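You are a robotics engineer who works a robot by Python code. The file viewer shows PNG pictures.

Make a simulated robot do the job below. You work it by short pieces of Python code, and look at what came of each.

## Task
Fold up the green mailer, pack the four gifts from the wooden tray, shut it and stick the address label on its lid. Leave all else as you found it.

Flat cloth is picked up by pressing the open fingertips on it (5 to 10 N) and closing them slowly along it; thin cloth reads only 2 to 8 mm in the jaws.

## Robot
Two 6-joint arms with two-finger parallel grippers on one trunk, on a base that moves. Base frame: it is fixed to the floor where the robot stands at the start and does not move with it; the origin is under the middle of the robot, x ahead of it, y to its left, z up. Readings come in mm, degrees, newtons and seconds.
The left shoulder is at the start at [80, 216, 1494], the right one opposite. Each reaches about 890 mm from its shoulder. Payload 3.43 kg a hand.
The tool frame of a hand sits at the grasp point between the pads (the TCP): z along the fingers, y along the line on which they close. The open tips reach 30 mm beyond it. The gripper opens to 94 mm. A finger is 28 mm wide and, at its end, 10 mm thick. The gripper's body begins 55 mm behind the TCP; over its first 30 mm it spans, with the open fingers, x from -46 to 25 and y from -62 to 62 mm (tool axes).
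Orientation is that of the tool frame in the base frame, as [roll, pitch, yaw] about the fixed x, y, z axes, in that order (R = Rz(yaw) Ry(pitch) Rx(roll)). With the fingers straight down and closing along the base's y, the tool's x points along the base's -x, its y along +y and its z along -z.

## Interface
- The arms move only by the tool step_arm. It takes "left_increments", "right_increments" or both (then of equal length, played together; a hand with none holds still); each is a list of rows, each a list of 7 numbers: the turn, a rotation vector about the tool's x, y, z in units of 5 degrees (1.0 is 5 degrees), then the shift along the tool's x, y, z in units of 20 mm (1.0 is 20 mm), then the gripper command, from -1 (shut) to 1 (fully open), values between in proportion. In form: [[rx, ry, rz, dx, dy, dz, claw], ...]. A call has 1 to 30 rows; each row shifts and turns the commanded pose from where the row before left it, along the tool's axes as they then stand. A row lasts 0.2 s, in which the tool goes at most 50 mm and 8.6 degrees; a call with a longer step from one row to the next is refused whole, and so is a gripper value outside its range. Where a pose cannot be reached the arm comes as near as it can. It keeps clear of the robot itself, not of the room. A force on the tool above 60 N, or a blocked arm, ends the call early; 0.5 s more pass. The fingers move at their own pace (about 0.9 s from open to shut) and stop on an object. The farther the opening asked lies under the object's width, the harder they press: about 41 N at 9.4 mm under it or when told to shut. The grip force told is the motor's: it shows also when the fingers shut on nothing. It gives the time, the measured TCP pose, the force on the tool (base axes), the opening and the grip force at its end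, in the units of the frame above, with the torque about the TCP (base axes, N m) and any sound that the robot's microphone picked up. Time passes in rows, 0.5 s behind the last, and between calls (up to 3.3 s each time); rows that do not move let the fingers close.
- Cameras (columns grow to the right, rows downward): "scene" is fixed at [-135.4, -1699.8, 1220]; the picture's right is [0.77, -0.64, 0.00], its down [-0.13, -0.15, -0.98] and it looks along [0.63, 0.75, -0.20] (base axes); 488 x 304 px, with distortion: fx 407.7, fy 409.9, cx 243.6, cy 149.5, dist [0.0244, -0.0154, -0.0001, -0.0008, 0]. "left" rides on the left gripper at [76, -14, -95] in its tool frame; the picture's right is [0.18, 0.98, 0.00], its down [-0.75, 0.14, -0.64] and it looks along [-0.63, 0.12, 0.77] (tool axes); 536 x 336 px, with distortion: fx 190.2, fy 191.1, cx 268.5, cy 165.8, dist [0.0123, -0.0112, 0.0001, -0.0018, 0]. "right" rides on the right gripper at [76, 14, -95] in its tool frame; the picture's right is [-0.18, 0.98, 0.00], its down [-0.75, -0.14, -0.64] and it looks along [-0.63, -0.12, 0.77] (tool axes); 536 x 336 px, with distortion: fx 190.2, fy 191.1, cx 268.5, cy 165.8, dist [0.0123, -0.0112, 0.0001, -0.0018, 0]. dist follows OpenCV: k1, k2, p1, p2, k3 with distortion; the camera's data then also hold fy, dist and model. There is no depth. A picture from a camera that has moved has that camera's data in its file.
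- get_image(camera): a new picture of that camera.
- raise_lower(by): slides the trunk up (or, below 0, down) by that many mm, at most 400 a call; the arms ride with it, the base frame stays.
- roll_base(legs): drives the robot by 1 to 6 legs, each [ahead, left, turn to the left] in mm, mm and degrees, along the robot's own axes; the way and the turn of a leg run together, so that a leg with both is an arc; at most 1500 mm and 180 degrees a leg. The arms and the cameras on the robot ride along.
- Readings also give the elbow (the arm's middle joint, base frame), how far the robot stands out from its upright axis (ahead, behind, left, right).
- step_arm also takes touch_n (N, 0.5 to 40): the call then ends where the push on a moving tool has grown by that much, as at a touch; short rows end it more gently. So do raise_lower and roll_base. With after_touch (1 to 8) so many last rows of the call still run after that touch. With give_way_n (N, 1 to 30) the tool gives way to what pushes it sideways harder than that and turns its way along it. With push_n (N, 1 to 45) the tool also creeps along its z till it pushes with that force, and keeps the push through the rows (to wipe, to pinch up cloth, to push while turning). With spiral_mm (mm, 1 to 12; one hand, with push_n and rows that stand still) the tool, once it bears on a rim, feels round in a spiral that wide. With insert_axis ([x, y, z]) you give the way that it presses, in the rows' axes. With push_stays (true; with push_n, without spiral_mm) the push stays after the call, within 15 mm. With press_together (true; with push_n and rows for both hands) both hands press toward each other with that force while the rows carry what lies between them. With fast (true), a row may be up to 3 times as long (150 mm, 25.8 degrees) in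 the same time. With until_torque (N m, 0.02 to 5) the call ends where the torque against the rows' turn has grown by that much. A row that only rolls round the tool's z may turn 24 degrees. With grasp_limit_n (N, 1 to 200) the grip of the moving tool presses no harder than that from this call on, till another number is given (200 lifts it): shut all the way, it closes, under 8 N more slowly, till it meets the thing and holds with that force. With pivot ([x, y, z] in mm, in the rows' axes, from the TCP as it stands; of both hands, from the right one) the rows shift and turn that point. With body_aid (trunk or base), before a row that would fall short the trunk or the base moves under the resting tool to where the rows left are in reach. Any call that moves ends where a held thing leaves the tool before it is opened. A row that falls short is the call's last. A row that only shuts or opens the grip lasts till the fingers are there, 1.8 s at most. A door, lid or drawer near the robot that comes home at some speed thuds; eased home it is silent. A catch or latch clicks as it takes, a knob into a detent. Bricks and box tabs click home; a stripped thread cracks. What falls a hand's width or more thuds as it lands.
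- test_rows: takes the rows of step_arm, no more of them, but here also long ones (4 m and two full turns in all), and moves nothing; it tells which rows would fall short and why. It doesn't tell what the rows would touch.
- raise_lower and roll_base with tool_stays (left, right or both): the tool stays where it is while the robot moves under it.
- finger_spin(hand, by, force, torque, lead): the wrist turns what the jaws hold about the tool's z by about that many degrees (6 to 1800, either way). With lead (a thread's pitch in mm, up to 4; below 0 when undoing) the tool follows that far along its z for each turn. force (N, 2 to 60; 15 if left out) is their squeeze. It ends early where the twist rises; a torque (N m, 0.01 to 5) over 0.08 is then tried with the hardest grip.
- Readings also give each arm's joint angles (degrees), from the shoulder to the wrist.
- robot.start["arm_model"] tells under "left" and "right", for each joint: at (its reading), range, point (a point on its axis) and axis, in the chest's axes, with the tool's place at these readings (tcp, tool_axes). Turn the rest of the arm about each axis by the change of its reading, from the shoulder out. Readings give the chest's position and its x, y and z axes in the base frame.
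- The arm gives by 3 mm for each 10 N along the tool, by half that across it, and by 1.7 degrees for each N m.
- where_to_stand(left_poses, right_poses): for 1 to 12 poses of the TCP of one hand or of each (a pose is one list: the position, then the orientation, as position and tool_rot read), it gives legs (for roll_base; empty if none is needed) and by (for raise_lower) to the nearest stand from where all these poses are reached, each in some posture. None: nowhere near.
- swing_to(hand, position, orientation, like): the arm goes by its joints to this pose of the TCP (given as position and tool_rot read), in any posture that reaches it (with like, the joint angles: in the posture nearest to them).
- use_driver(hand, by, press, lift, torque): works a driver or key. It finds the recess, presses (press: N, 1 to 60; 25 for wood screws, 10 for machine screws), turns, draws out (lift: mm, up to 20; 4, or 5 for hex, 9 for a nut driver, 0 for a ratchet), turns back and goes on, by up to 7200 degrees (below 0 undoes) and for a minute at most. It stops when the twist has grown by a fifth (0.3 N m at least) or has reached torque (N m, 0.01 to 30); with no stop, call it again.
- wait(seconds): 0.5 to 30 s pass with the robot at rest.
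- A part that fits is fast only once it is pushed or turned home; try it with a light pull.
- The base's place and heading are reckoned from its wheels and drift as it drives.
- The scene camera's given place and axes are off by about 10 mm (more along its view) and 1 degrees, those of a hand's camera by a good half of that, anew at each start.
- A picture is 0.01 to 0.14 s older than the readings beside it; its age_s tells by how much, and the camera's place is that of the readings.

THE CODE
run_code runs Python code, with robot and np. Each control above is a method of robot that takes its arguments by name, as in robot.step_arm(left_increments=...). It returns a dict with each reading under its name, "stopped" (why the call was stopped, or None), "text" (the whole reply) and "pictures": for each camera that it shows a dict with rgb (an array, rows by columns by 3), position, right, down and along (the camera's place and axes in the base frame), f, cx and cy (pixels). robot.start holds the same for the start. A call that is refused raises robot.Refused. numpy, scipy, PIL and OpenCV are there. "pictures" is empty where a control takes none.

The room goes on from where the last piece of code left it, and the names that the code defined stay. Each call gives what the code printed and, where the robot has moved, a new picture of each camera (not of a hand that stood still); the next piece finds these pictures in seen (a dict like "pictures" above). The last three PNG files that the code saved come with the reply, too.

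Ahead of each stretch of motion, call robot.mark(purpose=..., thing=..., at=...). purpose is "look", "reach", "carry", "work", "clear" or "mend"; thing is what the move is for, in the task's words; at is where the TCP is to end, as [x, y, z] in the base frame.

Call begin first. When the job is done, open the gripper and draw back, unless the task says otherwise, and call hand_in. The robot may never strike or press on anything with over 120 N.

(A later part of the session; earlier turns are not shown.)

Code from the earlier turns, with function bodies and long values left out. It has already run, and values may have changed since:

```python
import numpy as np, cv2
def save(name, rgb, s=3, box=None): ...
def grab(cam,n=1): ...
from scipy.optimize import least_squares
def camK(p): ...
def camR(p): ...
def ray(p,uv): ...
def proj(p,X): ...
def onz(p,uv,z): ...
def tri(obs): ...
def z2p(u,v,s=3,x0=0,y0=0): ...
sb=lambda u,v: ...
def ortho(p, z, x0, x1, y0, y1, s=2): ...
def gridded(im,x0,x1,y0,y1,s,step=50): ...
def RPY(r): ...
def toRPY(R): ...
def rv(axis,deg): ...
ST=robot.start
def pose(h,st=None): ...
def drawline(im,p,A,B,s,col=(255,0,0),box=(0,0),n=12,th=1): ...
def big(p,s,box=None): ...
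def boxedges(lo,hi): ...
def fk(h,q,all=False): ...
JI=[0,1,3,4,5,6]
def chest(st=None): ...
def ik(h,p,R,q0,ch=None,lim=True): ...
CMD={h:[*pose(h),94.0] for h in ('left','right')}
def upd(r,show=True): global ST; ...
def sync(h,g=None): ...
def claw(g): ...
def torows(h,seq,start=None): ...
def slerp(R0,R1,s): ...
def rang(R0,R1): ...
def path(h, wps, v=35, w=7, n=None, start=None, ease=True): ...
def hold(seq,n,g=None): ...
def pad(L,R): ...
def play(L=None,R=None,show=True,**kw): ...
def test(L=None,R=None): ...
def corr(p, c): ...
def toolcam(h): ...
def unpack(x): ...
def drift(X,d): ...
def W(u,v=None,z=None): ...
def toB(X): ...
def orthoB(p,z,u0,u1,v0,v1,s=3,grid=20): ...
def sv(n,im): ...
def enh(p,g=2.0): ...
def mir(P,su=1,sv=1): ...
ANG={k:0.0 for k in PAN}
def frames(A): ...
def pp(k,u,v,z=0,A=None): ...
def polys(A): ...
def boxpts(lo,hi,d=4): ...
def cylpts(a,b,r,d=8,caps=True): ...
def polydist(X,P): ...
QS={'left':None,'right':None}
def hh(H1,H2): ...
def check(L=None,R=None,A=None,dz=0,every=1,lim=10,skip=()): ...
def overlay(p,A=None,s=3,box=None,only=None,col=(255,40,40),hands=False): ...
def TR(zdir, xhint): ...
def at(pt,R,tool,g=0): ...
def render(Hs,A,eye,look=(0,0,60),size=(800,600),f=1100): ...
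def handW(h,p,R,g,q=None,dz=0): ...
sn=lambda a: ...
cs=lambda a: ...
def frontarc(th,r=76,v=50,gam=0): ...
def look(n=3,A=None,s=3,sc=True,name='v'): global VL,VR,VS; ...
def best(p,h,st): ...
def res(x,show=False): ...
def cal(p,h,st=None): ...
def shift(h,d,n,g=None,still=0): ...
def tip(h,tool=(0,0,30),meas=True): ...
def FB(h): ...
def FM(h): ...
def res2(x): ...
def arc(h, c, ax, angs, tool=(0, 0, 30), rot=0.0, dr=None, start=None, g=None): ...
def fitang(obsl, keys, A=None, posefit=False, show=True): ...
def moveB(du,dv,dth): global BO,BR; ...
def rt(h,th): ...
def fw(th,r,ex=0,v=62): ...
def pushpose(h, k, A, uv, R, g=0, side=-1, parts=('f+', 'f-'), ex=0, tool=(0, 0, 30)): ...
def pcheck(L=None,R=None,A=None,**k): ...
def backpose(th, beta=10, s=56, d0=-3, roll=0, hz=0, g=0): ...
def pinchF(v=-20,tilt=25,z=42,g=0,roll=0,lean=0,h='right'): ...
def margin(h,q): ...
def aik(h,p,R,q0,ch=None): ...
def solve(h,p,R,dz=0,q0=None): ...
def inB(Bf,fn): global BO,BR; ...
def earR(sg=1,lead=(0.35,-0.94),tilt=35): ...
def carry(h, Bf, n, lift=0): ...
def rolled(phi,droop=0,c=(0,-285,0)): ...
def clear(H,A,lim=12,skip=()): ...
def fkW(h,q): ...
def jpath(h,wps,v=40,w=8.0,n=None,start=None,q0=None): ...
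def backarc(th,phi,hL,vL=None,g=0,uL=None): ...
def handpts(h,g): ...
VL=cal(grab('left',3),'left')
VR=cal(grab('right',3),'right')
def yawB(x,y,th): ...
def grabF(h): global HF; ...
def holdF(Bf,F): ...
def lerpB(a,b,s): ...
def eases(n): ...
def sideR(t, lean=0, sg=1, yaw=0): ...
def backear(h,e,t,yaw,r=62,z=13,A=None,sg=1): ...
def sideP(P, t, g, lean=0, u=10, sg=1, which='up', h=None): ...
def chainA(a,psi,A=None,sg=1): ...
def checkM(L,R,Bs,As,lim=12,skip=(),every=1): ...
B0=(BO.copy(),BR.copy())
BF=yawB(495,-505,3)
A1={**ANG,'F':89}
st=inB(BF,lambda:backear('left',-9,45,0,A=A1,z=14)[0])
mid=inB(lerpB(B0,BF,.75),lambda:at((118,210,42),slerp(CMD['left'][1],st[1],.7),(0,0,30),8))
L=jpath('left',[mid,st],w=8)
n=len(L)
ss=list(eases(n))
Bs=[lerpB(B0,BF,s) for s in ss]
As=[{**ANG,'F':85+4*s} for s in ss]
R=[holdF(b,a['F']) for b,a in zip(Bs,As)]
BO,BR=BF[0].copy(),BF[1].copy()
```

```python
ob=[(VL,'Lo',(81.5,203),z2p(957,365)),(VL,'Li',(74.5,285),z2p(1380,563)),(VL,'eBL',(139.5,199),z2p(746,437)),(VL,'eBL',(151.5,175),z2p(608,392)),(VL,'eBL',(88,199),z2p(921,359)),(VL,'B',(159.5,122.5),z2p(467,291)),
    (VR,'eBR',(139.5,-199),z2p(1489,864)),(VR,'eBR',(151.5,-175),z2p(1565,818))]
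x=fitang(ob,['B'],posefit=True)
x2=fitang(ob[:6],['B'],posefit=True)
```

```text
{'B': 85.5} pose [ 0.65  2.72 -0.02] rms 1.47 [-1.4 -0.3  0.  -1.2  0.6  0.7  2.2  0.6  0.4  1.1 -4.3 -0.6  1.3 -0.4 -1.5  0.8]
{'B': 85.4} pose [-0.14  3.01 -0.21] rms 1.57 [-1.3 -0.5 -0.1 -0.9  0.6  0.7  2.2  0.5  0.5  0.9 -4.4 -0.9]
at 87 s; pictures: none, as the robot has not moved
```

```python
moveB(0.5,2.5,0); ANG['B']=86; grabF('right')
es=[0,9,19,29,39,49,59,69,79,89,99,109,119,128,134,138]
S=[backear('left',e,45,np.interp(e,[45,70,90,115,138],[0,3,7,12,15]),A={**ANG,'B':np.interp(e,[0,45,90,138],[86,89,88,87])},z=13.5) for e in es]
L=[s[0] for s in S]
check(L,None,[s[1] for s in S],lim=6,every=3,skip=('F',))
print(robot.test_rows(left_increments=torows('left',L))['text'])
robot.mark(purpose='work',thing='left back ear of the green mailer',at=[float(x) for x in L[-1][0]])
r=play(L,touch_n=9)
print(tip('left'),tip('left',meas=False),FB('left'),FB('right'))
look(A=S[-1][1],sc=False)
```

```text
0  l q[21, 21, 67, 43, -103, -17] {'f+:eBL': 1.4, 'f+:Lo': 5.3, 'f-:eBL': -0.0} r q {} hh 227.5
3  l q[23, 15, 76, 43, -107, -16] {'f+:eBL': 3.7, 'f+:Lo': 5.9, 'f-:eBL': -0.0} r q {} hh 231.8
6  l q[22, 9, 85, 44, -107, -13] {'f-:eBL': -0.0} r q {} hh 228.9
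9  l q[19, 2, 93, 45, -103, -5] {'f-:eBL': 0.0} r q {} hh 191.1
12  l q[15, -2, 97, 45, -96, 2] {'f-:eBL': -0.0} r q {} hh 164.0
15  l q[12, -2, 98, 45, -92, 6] {'f+:eBL': 5.7, 'f-:eBL': -0.0} r q {} hh 154.3
every row is in reach
t 94.4 stopped: None | left joints allow a turn about the tool's z of: [170.0, -160.0] | chest z 1352.2
  left [513.2, -392.4, 840.0] [-135.3, -0.1, -162.2] F [0.1, 1.2, -0.3] T [0.04, 0.01, 0.01] open 0.2 32.1 q [12.1, -2.1, 0.0, 97.9, 44.8, -92.2, 5.9]
  right [417.1, -580.7, 869.0] [179.1, -24.9, 93.0] F [-0.2, -1.7, -0.8] T [-0.06, 0.03, -0.18] open 6.9 41.1 q [-20.2, -11.2, 0.0, 119.5, 23.2, -97.5, 115.8]
    left meas-cmd [-0.7  2.4  1.5] 0.37
[28.92 88.58 17.58] [29.62 86.04 16.21] [ 0.16  1.19 -0.3 ] [-0.29 -1.69 -0.8 ]
at 94 s; pictures: scene, left, vl.png, vr.png
```

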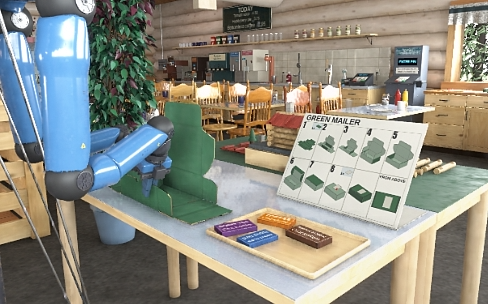

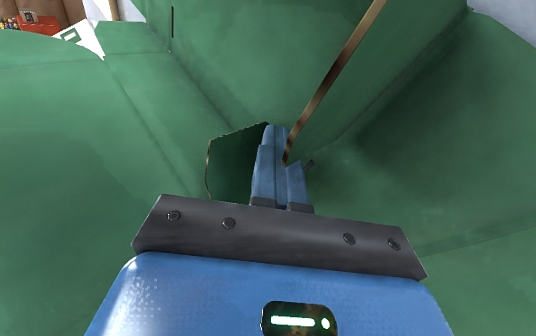

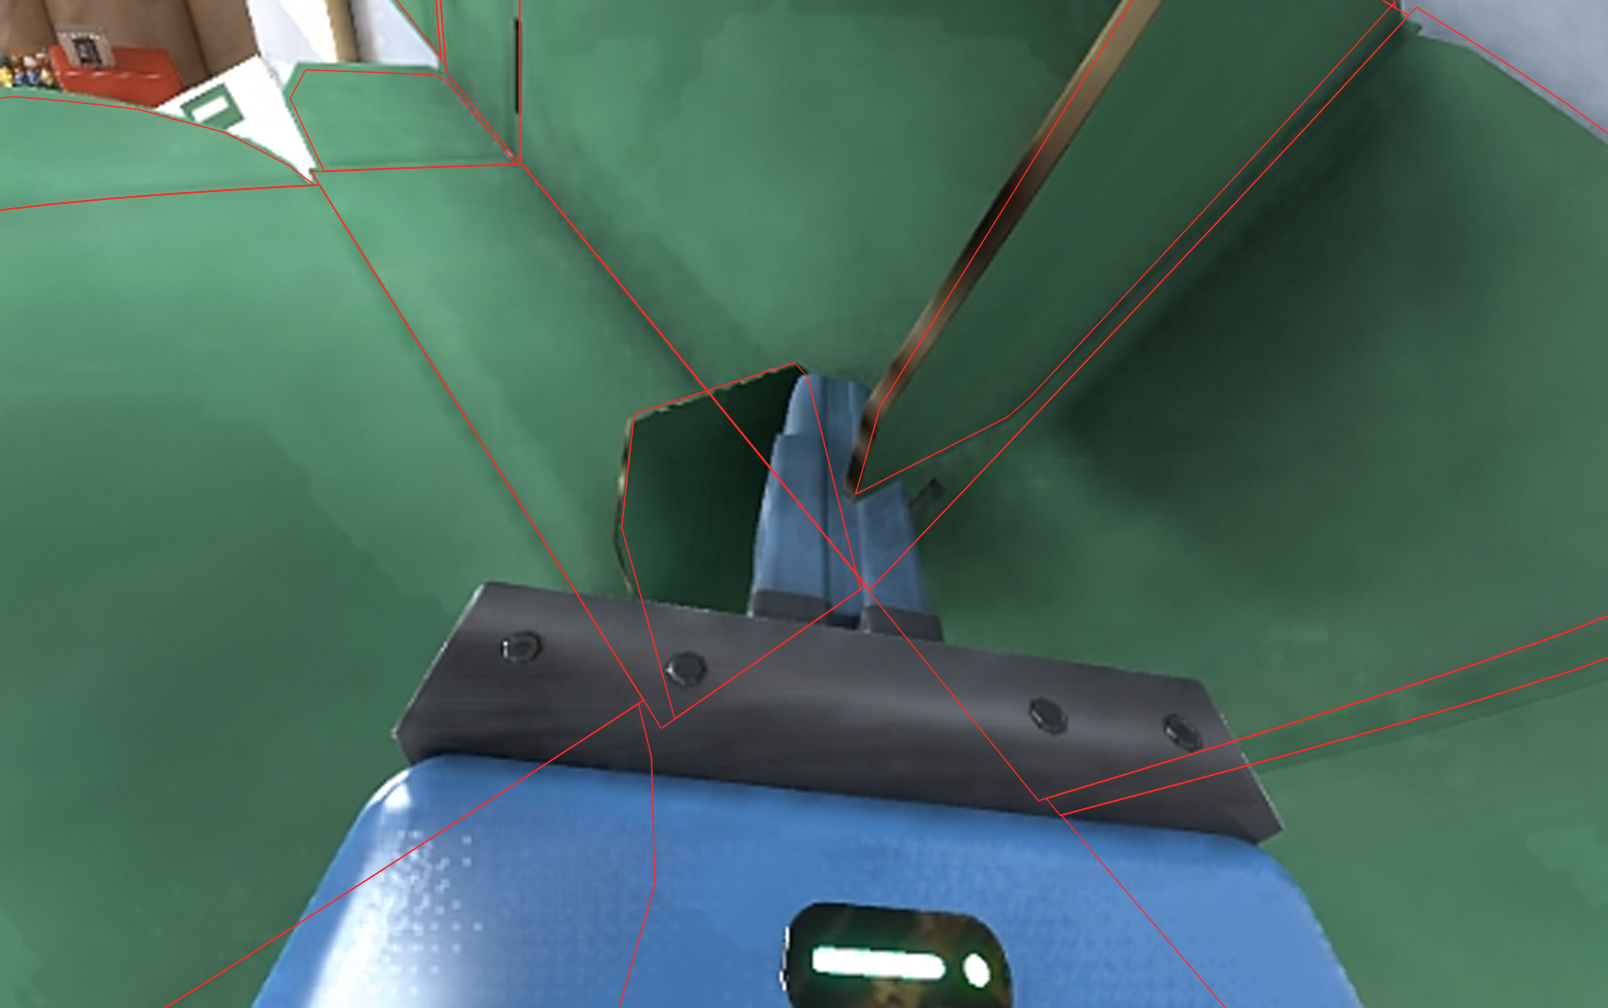

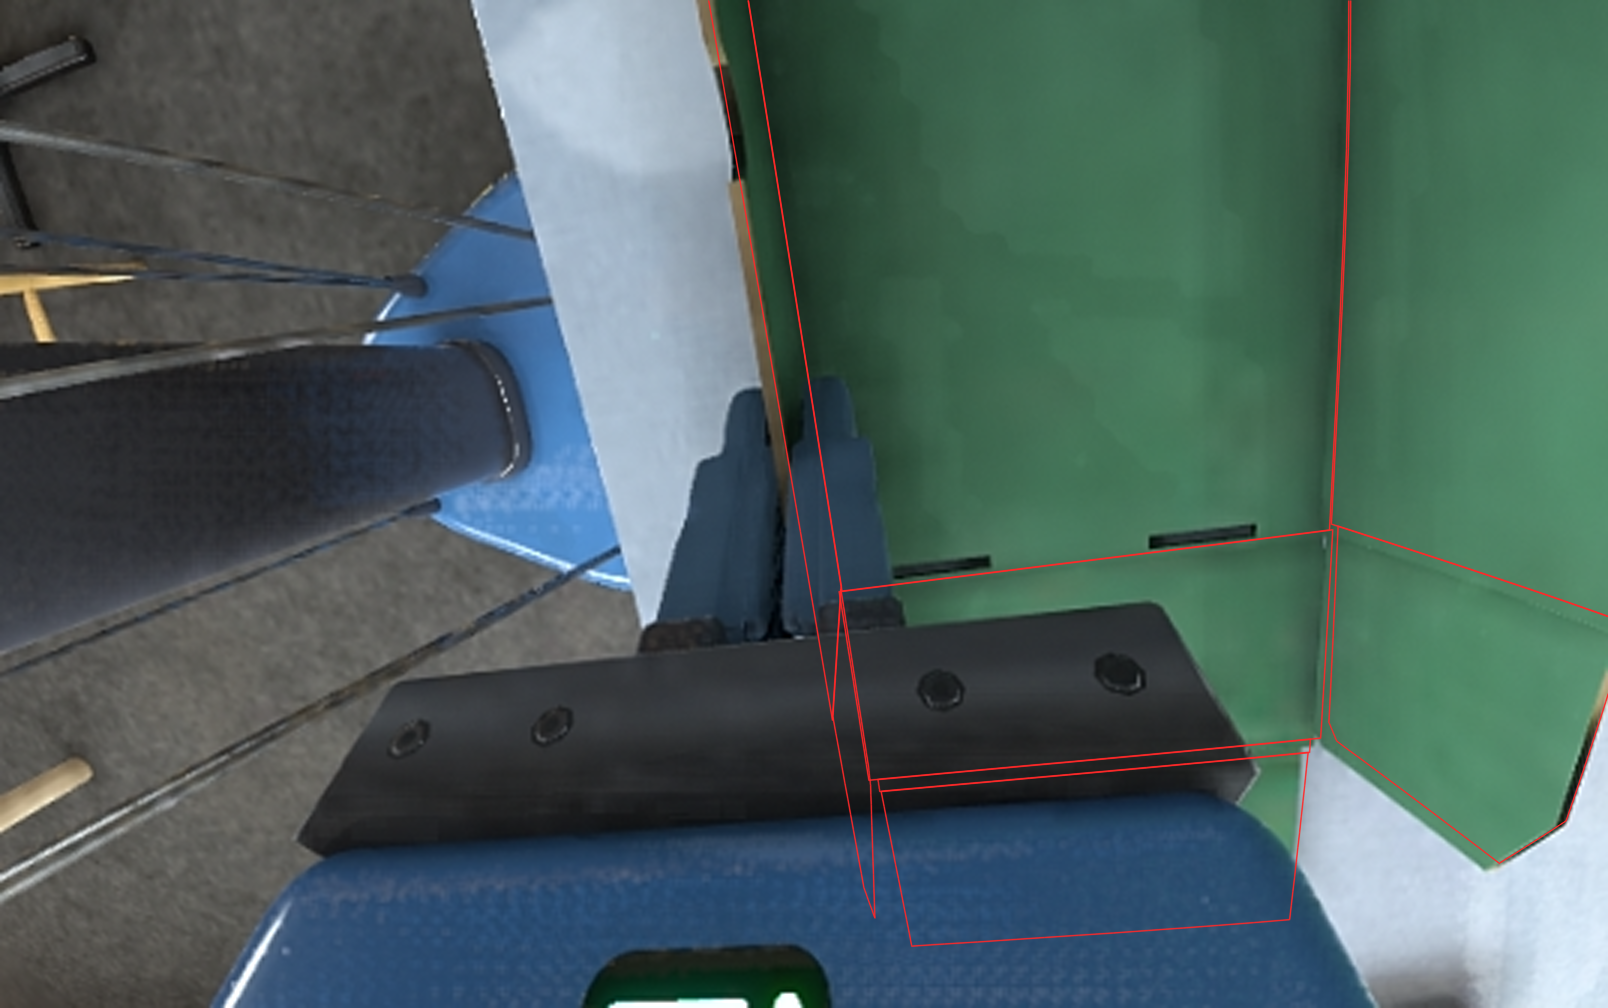

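```python
ANG['eBL']=90; ANG['B']=87
FLATB=(BO.copy(),BR.copy()); grabF('right')
def rollB(phi,sg=1):
    Rr=rv((1,0,0),phi*sg); c=np.array([0,-285*sg,0.]); return (FLATB[0]+FLATB[1]@(c-Rr@c),FLATB[1]@Rr)
def corner(P,t,g,lean=14,u=5,sg=1):
    # pose with the outer corner of the upper fingertip at (v,z)=P
    R=sideR(t,lean,sg); yb=BR.T@R[:,1]; s=np.sign(yb@np.array([0,-sg*cs(t),sn(t)]))
    return at((u,sg*P[0],P[1]),R,(0,s*(g/2+9),30),g)
pre=corner((296,21),45,0)
w1=at((18,135,30),sideR(45,6,1,9),(0,0,30),0)
w2=at((8,250,26),sideR(45,13,1,1),(0,0,30),0)
L=path('left',[w1,w2,pre],v=30); n=len(L)
ph=[0]*(n-1)+list(4.5*eases(4)); L=hold(L,3)
Bs=[rollB(p) for p in ph]; R=[holdF(b,89) for b in Bs]
checkM(L,R,Bs,[ANG],lim=12,skip=('F',))
print(robot.test_rows(left_increments=torows('left',L),right_increments=torows('right',R))['text'])
```

```text
0  l q[14, -2, 99, 45, -94, 3] {'f+:floor': 11.3, 'f+:eFL': 9.3, 'f+:eBL': -1.1, 'f-:eFL': 9.2, 'f-:eBL': -1.1} r q[-20, -11, 119, 23, -98, 115] {} hh 162.8
1  l q[19, -2, 100, 46, -98, -4] {'f+:eFL': 9.8, 'f+:eBL': -1.1, 'f-:eFL': 8.9, 'f-:eBL': -1.1} r q[-20, -11, 119, 23, -98, 115] {} hh 181.9
2  l q[23, -1, 99, 46, -101, -10] {} r q[-20, -11, 119, 23, -98, 115] {} hh 205.2
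3  l q[27, 1, 96, 46, -104, -16] {} r q[-20, -11, 119, 23, -98, 115] {} hh 230.5
4  l q[31, 3, 94, 46, -107, -22] {} r q[-20, -11, 119, 23, -98, 115] {} hh 254.2
5  l q[35, 5, 91, 46, -109, -28] {} r q[-20, -11, 119, 23, -98, 115] {} hh 261.2
6  l q[38, 8, 87, 45, -111, -33] {} r q[-20, -11, 119, 23, -98, 115] {} hh 266.3
7  l q[41, 10, 82, 44, -112, -37] {'f+:Li': 11.8, 'f+:table': 8.6} r q[-20, -11, 119, 23, -98, 115] {} hh 272.4
8  l q[43, 12, 80, 43, -112, -39] {'f+:table': 5.7} r q[-19, -11, 120, 24, -98, 115] {} hh 278.7
9  l q[43, 12, 80, 43, -112, -39] {'f+:table': 5.7, 'f-:Li': 9.6} r q[-18, -12, 121, 26, -98, 114] {} hh 283.2
10  l q[43, 12, 80, 43, -112, -39] {'f+:table': 5.7} r q[-17, -12, 121, 27, -99, 113] {} hh 288.1
11  l q[43, 12, 80, 43, -112, -39] {'f+:table': 5.7} r q[-16, -12, 122, 28, -99, 113] {} hh 290.4
every row is in reach
at 94 s; pictures: scene
```

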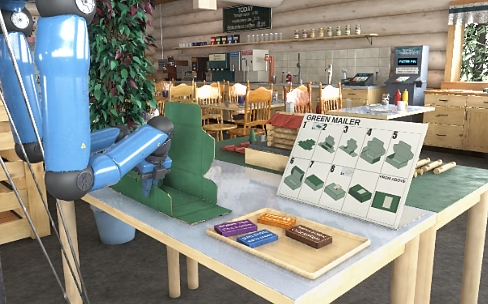

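```python
L=path('left',[w1,w2,pre],v=26); n=len(L)
ph=[0]*(n-1)+list(4.5*eases(4)); L=hold(L,3)
Bs=[rollB(p) for p in ph]; R=[holdF(b,89) for b in Bs]
robot.mark(purpose='reach',thing='left side wall of the green mailer',at=[float(x) for x in L[-1][0]])
r=play(L,R)
print(tip('left'),tip('left',meas=False),FB('left'),FB('right'))
inB(rollB(4.5),lambda:look())
```

```text
t 97.3 stopped: None | left joints allow a turn about the tool's z of: [130.0, -210.0] / right joints allow a turn about the tool's z of: [50.0, -280.0] | chest z 1352.2
  left [479.1, -176.5, 834.8] [-135.1, 14.1, -176.8] F [-0.1, -0.4, -0.3] T [0.01, -0.01, 0.03] open 0.2 32.2 q [43.1, 12.3, 0.0, 78.9, 42.9, -111.7, -39.8]
  right [416.8, -585.1, 885.9] [179.0, -29.2, 93.3] F [0.8, 0.0, -0.7] T [-0.22, 0.0, -0.03] open 6.9 40.5 q [-16.3, -11.6, 0.0, 121.7, 28.1, -99.1, 113.6]
    left meas-cmd [-0.7  2.8 -1.7] 0.26
    right meas-cmd [-0.6  0.7  1.2] 0.34
[  6.06 305.22  13.09] [  6.54 302.36  14.83] [-0.12 -0.39 -0.3 ] [ 0.8  -0.04 -0.7 ]
at 97 s; pictures: scene, right, left, vl.png, vr.png, vs.png
```

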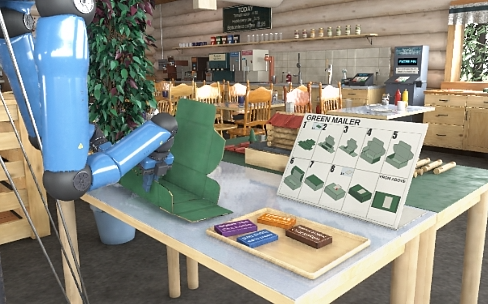

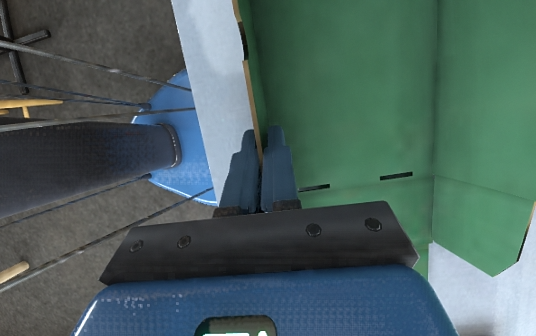

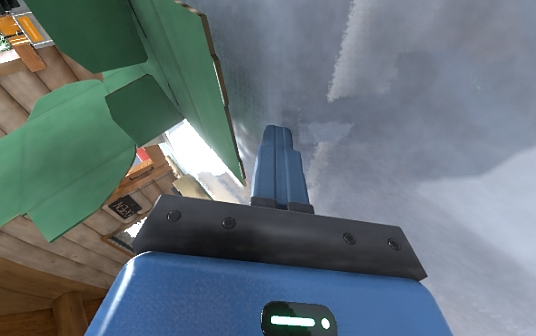

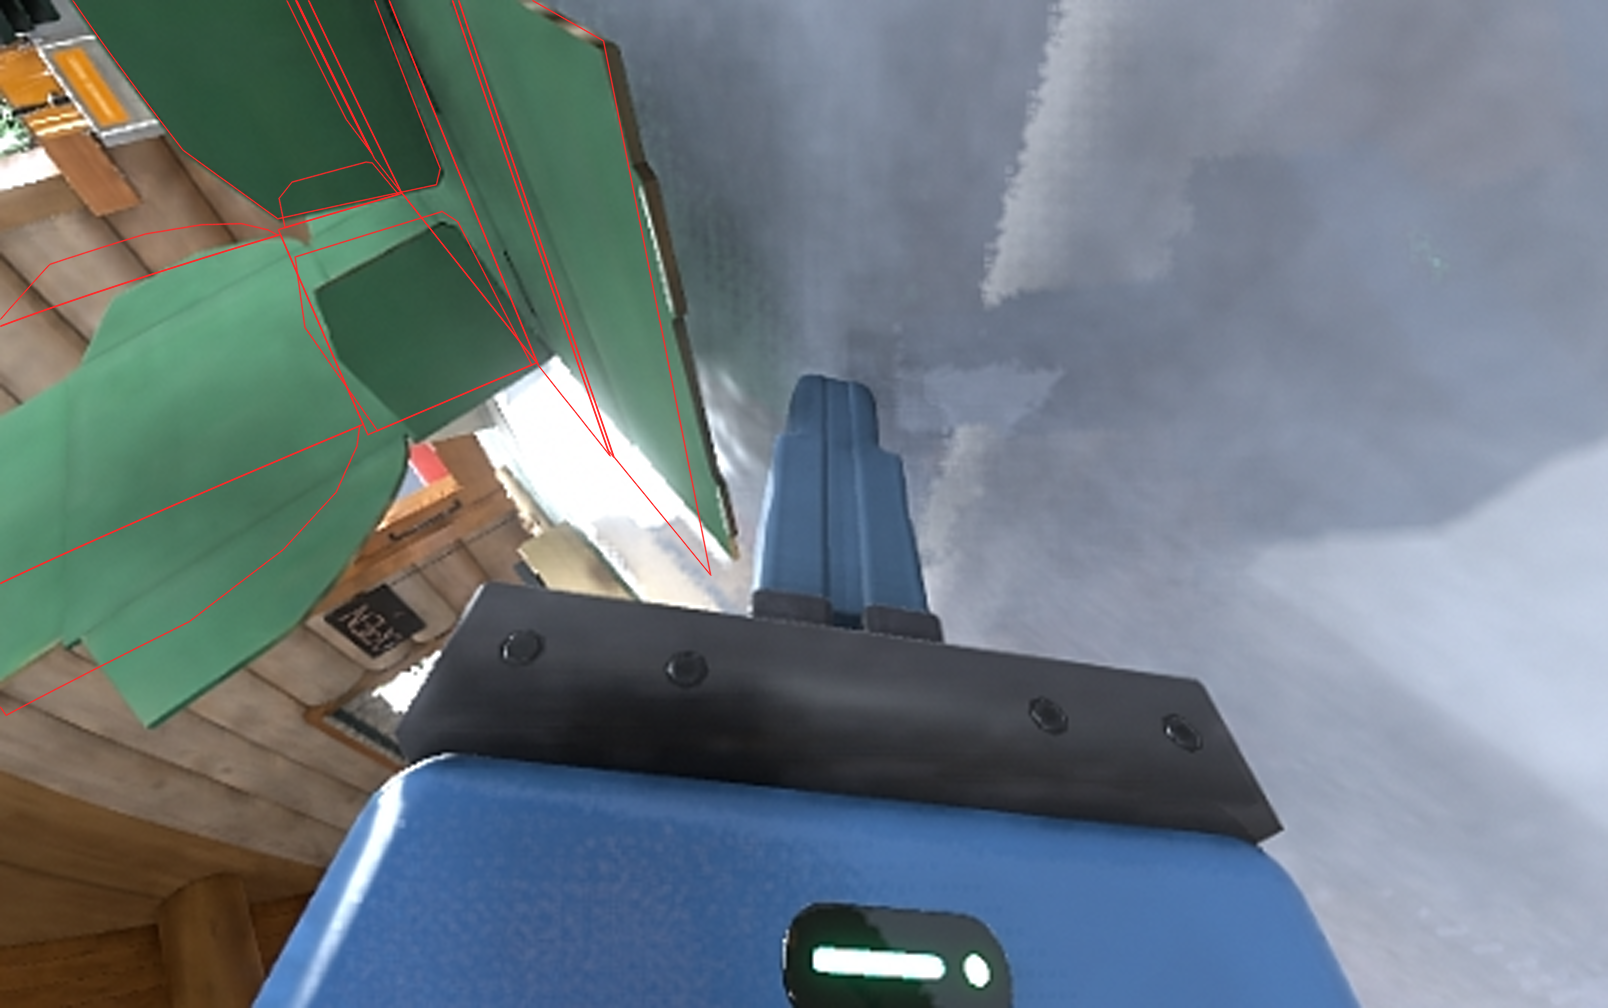

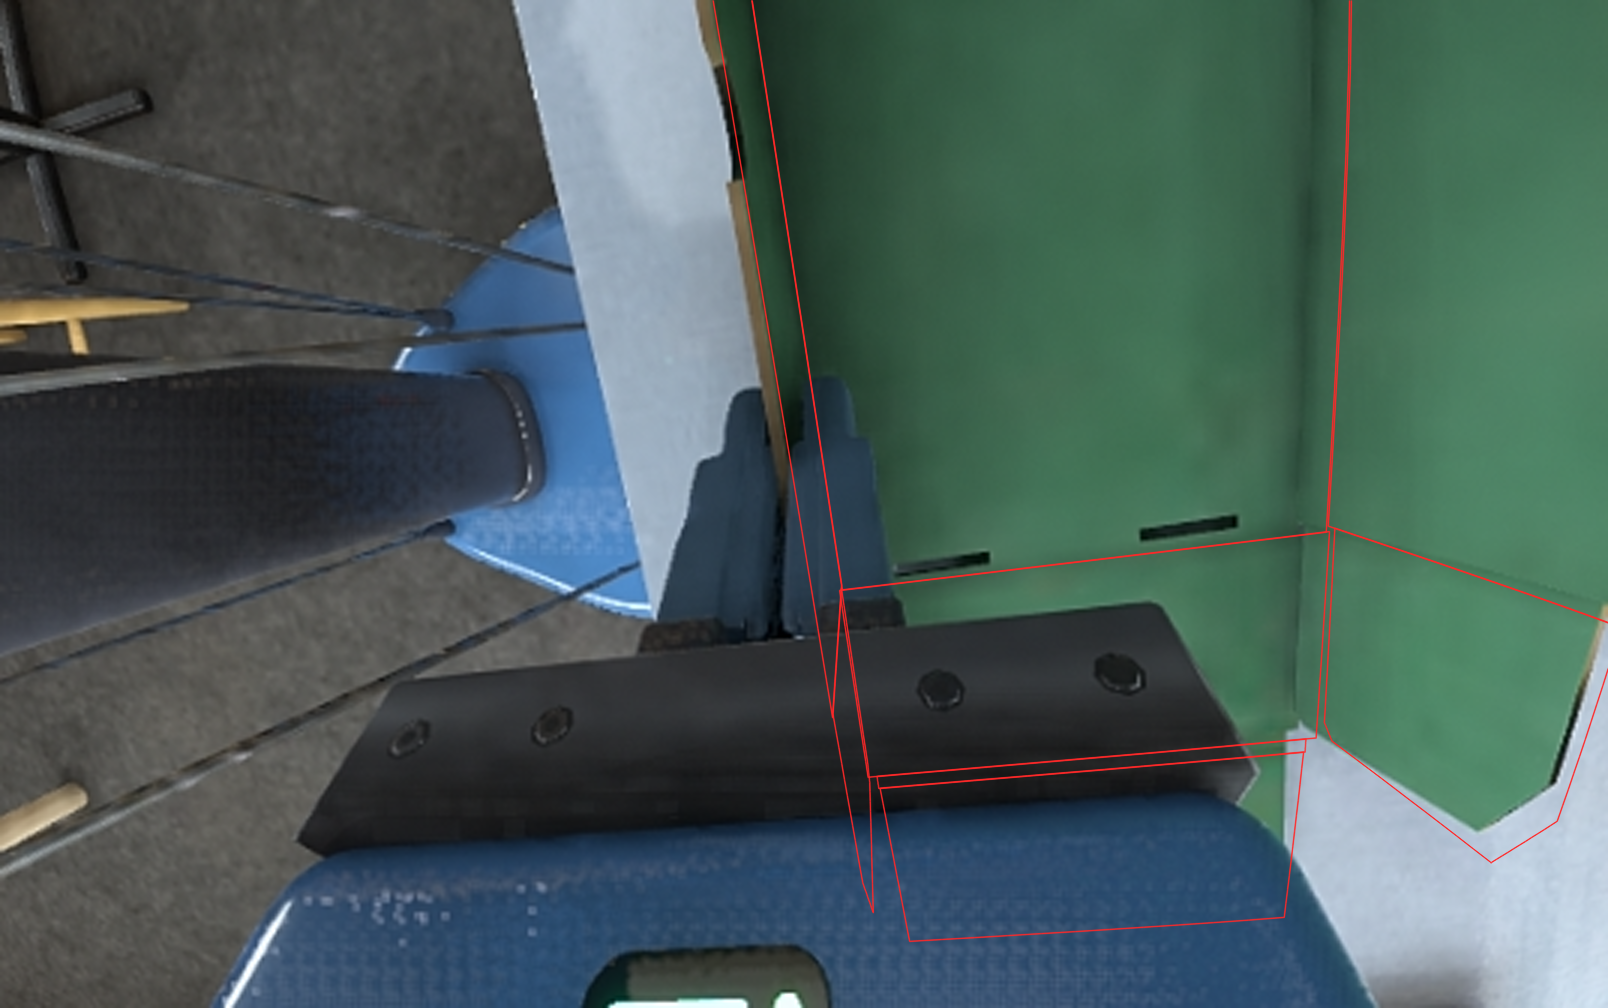

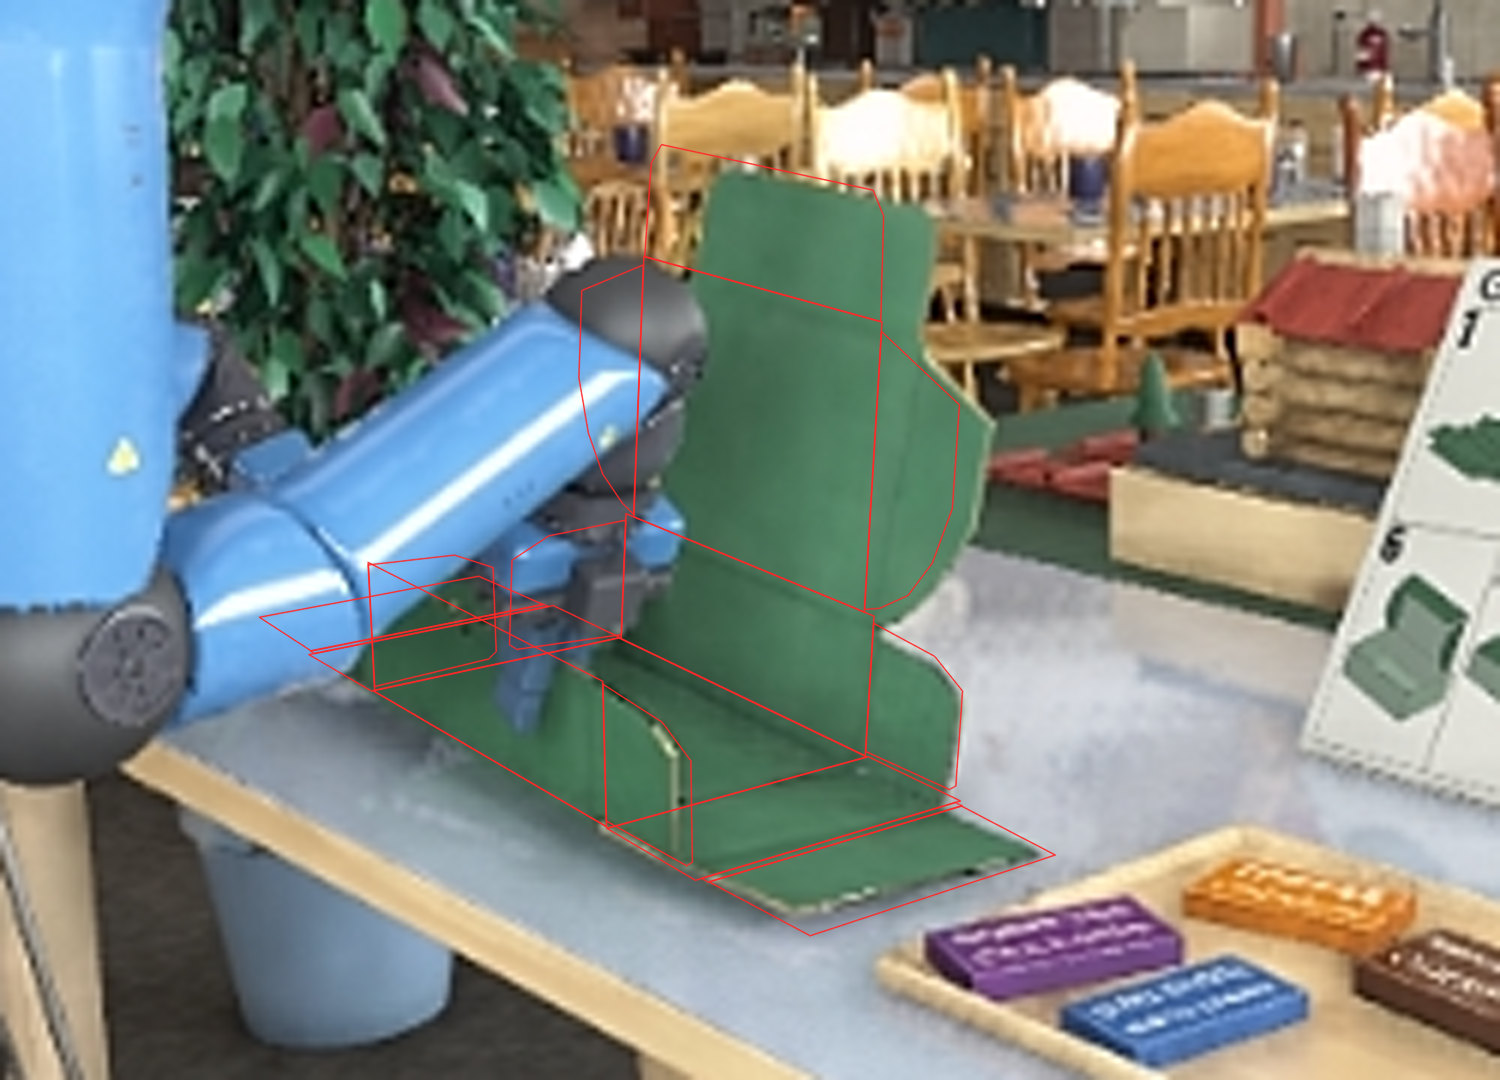

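```python
def fitroll(obs,keys,phi0,sg=1,A=None):
    A=dict(A or ANG)
    def Bf(x):
        O,Q=rollB(x[-1],sg); hF=np.array([-80.5,0,0]); Rd=rv((0,1,0),x[-2]); return (O+Q@(hF-Rd@hF),Q@Rd)
    def f(x):
        a={**A,**dict(zip(keys,x))}; O,Q=Bf(x)
        return np.ravel([proj(p,O+Q@pp(k,*uv,A=a))[0]-px for p,k,uv,px in obs]+[[(x[-1]-phi0)*3,0]])
    s=least_squares(f,[A[k] for k in keys]+[2,phi0],loss='soft_l1'); print(dict(zip(keys+['droop','roll'],s.x.round(1).tolist())),s.fun.round(1))
    return Bf(s.x),{**A,**dict(zip(keys,s.x))}
ob=[(VL,'Li',(-74.5,285),z2p(612,45)),(VL,'Li',(74.5,285),z2p(733,557)),(VL,'eBL',(139.5,199),z2p(315,290)),(VL,'eBL',(88,199),z2p(446,221)),(VL,'eBL',(151.5,175),z2p(337,358)),(VL,'B',(159.5,122.5),z2p(411,440)),(VL,'floor',(81,124.5),z2p(553,355)),
    (VL,'eFL',(-139.5,199),z2p(277,218)),(VL,'dL',(286,181),z2p(152,724)),(VR,'eBR',(139.5,-199),z2p(1478,830)),(VR,'eBR',(151.5,-175),z2p(1554,783))]
Bd,Ad=fitroll(ob,['B','eBL','Lo','lid'],4.5)
for uv in ((-20,285),(5,285),(25,285),(43,288)): print(uv,toB(Bd[0]+Bd[1]@pp('Li',*uv,A=Ad)).round(1))
```

```text
{'B': 81.6, 'eBL': 85.7, 'Lo': -0.0, 'lid': -2.8, 'droop': 3.4, 'roll': 4.4} [-0.2 -2.   0.4  0.7  0.   0.1 -0.1  1.  -0.4 -1.3 -0.7  0.7  1.4  0.5  8.   2.1 -0.1  1.3  2.1 -0.8 -0.7  0.1 -0.3  0. ]
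(-20, 285) [-20.1 283.6  40.1]
(5, 285) [  4.8 283.7  38.7]
(25, 285) [ 24.8 283.8  37.5]
(43, 288) [ 42.8 286.9  36.7]
at 97 s; pictures: none, as the robot has not moved
```

```python
ANG['B']=84; ANG['eBL']=87
def risepath(sg,dv,u=5,lean=14,h='left',z0=22):
    K=[((282,z0-.5),45,0),((268,z0),45,0),((264,34),45,0),((258,48),45,0),((251,60),45,0),((243,71),44,0),((229,82),43,8),((213,92),42,16),((197,100),41,24),((180,107),40,32),((163,113),38,40),((145,116),36,40),((127,116),34,40),((112,113),33,40),((103,109),32,40)]
    return [corner((P[0]+dv,P[1]),t,g,lean,u,sg) for P,t,g in K]
L=risepath(1,-2.5)
ph=[4.5,4.5,4.0,3.0,2.0,1.0,0.3,0]; Bs=[rollB(p) for p in ph]; R=[holdF(b,89) for b in Bs]
As=[chainA(a,p) for a,p in ((0,0),(0,0),(4,4),(9,9),(15,14),(21,20),(28,25),(35,28),(43,31),(52,33),(61,32),(70,30),(80,30),(88,30),(90,40))]
checkM(L,R,Bs,As,lim=12,skip=('F',))
Lp,Rp=pad(L,R)
print(robot.test_rows(left_increments=torows('left',Lp),right_increments=torows('right',Rp))['text'])
```

```text
0  l q[41, 10, 82, 44, -111, -38] {'f+:table': 6.2, 'f-:Li': 8.6} r q[-16, -12, 122, 28, -99, 113] {} hh 285.5
1  l q[40, 9, 84, 44, -111, -36] {'f+:Li': 9.4, 'f+:table': 6.7, 'f-:Li': -1.1} r q[-16, -12, 122, 28, -99, 113] {} hh 282.0
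2  l q[39, 8, 87, 45, -112, -34] {'f+:Li': 7.6, 'f-:Li': -1.1} r q[-16, -12, 122, 28, -99, 113] {} hh 279.5
3  l q[39, 7, 90, 46, -114, -31] {'f+:Li': 3.8, 'f-:Li': -1.1} r q[-17, -12, 121, 27, -98, 114] {} hh 275.2
4  l q[38, 7, 93, 47, -115, -29] {'f+:Li': 4.1, 'f-:Li': -1.1} r q[-18, -12, 121, 26, -98, 114] {} hh 271.1
5  l q[37, 6, 97, 47, -115, -26] {'f+:Li': 6.3, 'f-:Li': -1.1} r q[-19, -11, 120, 24, -98, 115] {} hh 266.5
6  l q[35, 5, 100, 47, -115, -24] {'f-:Li': -1.1} r q[-20, -11, 120, 24, -98, 115] {} hh 261.8
7  l q[33, 4, 103, 46, -115, -21] {'f-:Li': -1.1} r q[-20, -11, 119, 23, -98, 115] {} hh 257.4
8  l q[31, 3, 106, 46, -114, -19] {'f-:Li': -1.1} r q[-20, -11, 119, 23, -98, 115] {} hh 241.6
9  l q[29, 2, 109, 45, -113, -16] {'f-:Li': -1.1} r q[-20, -11, 119, 23, -98, 115] {} hh 223.8
10  l q[26, 0, 112, 44, -112, -14] {'f-:Li': -1.1} r q[-20, -11, 119, 23, -98, 115] {} hh 206.5
11  l q[22, -1, 115, 41, -111, -10] {'f-:Li': -1.1} r q[-20, -11, 119, 23, -98, 115] {} hh 189.6
12  l q[18, -2, 117, 39, -109, -8] {'f-:Li': -1.1} r q[-20, -11, 119, 23, -98, 115] {} hh 172.4
13  l q[15, -3, 118, 37, -108, -6] {'f-:Li': -1.1} r q[-20, -11, 119, 23, -98, 115] {} hh 159.6
14  l q[13, -4, 119, 36, -106, -4] {'f-:Li': -1.1} r q[-20, -11, 119, 23, -98, 115] {} hh 152.8
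every row is in reach
at 97 s; pictures: scene
```

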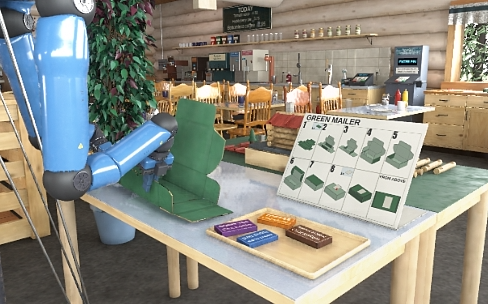

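```python
def risepath(sg,dv,u=5,lean=14,h='left',z0=22):
    K=[((282,z0-.5),45,0),((268,z0),45,0),((264,34),44.5,0),((258,48),43.5,0),((251,60),43,0),((243,71),42.5,0),((229,82),42,8),((213,92),41,16),((197,100),40,24),((180,107),39,32),((163,113),37.5,40),((145,116),36,40),((127,116),34,40),((114,113),33,40),((106,109),32,40)]
    return [corner((P[0]+dv,P[1]),t,g,lean,u,sg) for P,t,g in K]
L=risepath(1,-2.5)
robot.mark(purpose='work',thing='left side wall of the green mailer',at=[float(x) for x in L[-1][0]])
r=play(L,R)
print(tip('left'),tip('left',meas=False),FB('left'),FB('right'))
look(A=chainA(90,38))
```

```text
t 100.6 stopped: None | left joints allow a turn about the tool's z of: [160.0, -170.0] / right joints allow a turn about the tool's z of: [50.0, -280.0] | chest z 1352.2
  left [489.7, -355.8, 922.3] [-148.2, 14.0, -177.3] F [-0.3, 3.2, 0.4] T [0.01, -0.01, -0.04] open 39.5 0.1 q [14.4, -3.4, 0.0, 118.4, 36.0, -106.9, -5.4]
  right [416.4, -579.5, 869.4] [179.2, -25.3, 93.1] F [-0.1, -4.9, -0.6] T [0.19, -0.03, -0.16] open 6.9 40.4 q [-20.0, -11.2, 0.0, 119.4, 23.5, -97.6, 115.6]
    left meas-cmd [-0.7  2.7  2.4] 0.32
    right meas-cmd [-0.7  0.4  1.1] 0.47
[  8.1  130.93  96.46] [  8.72 128.09  94.09] [-0.13  3.21  0.4 ] [-0.36 -4.89 -0.6 ]
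at 101 s; pictures: scene, right, left, vl.png, vr.png, vs.png
```

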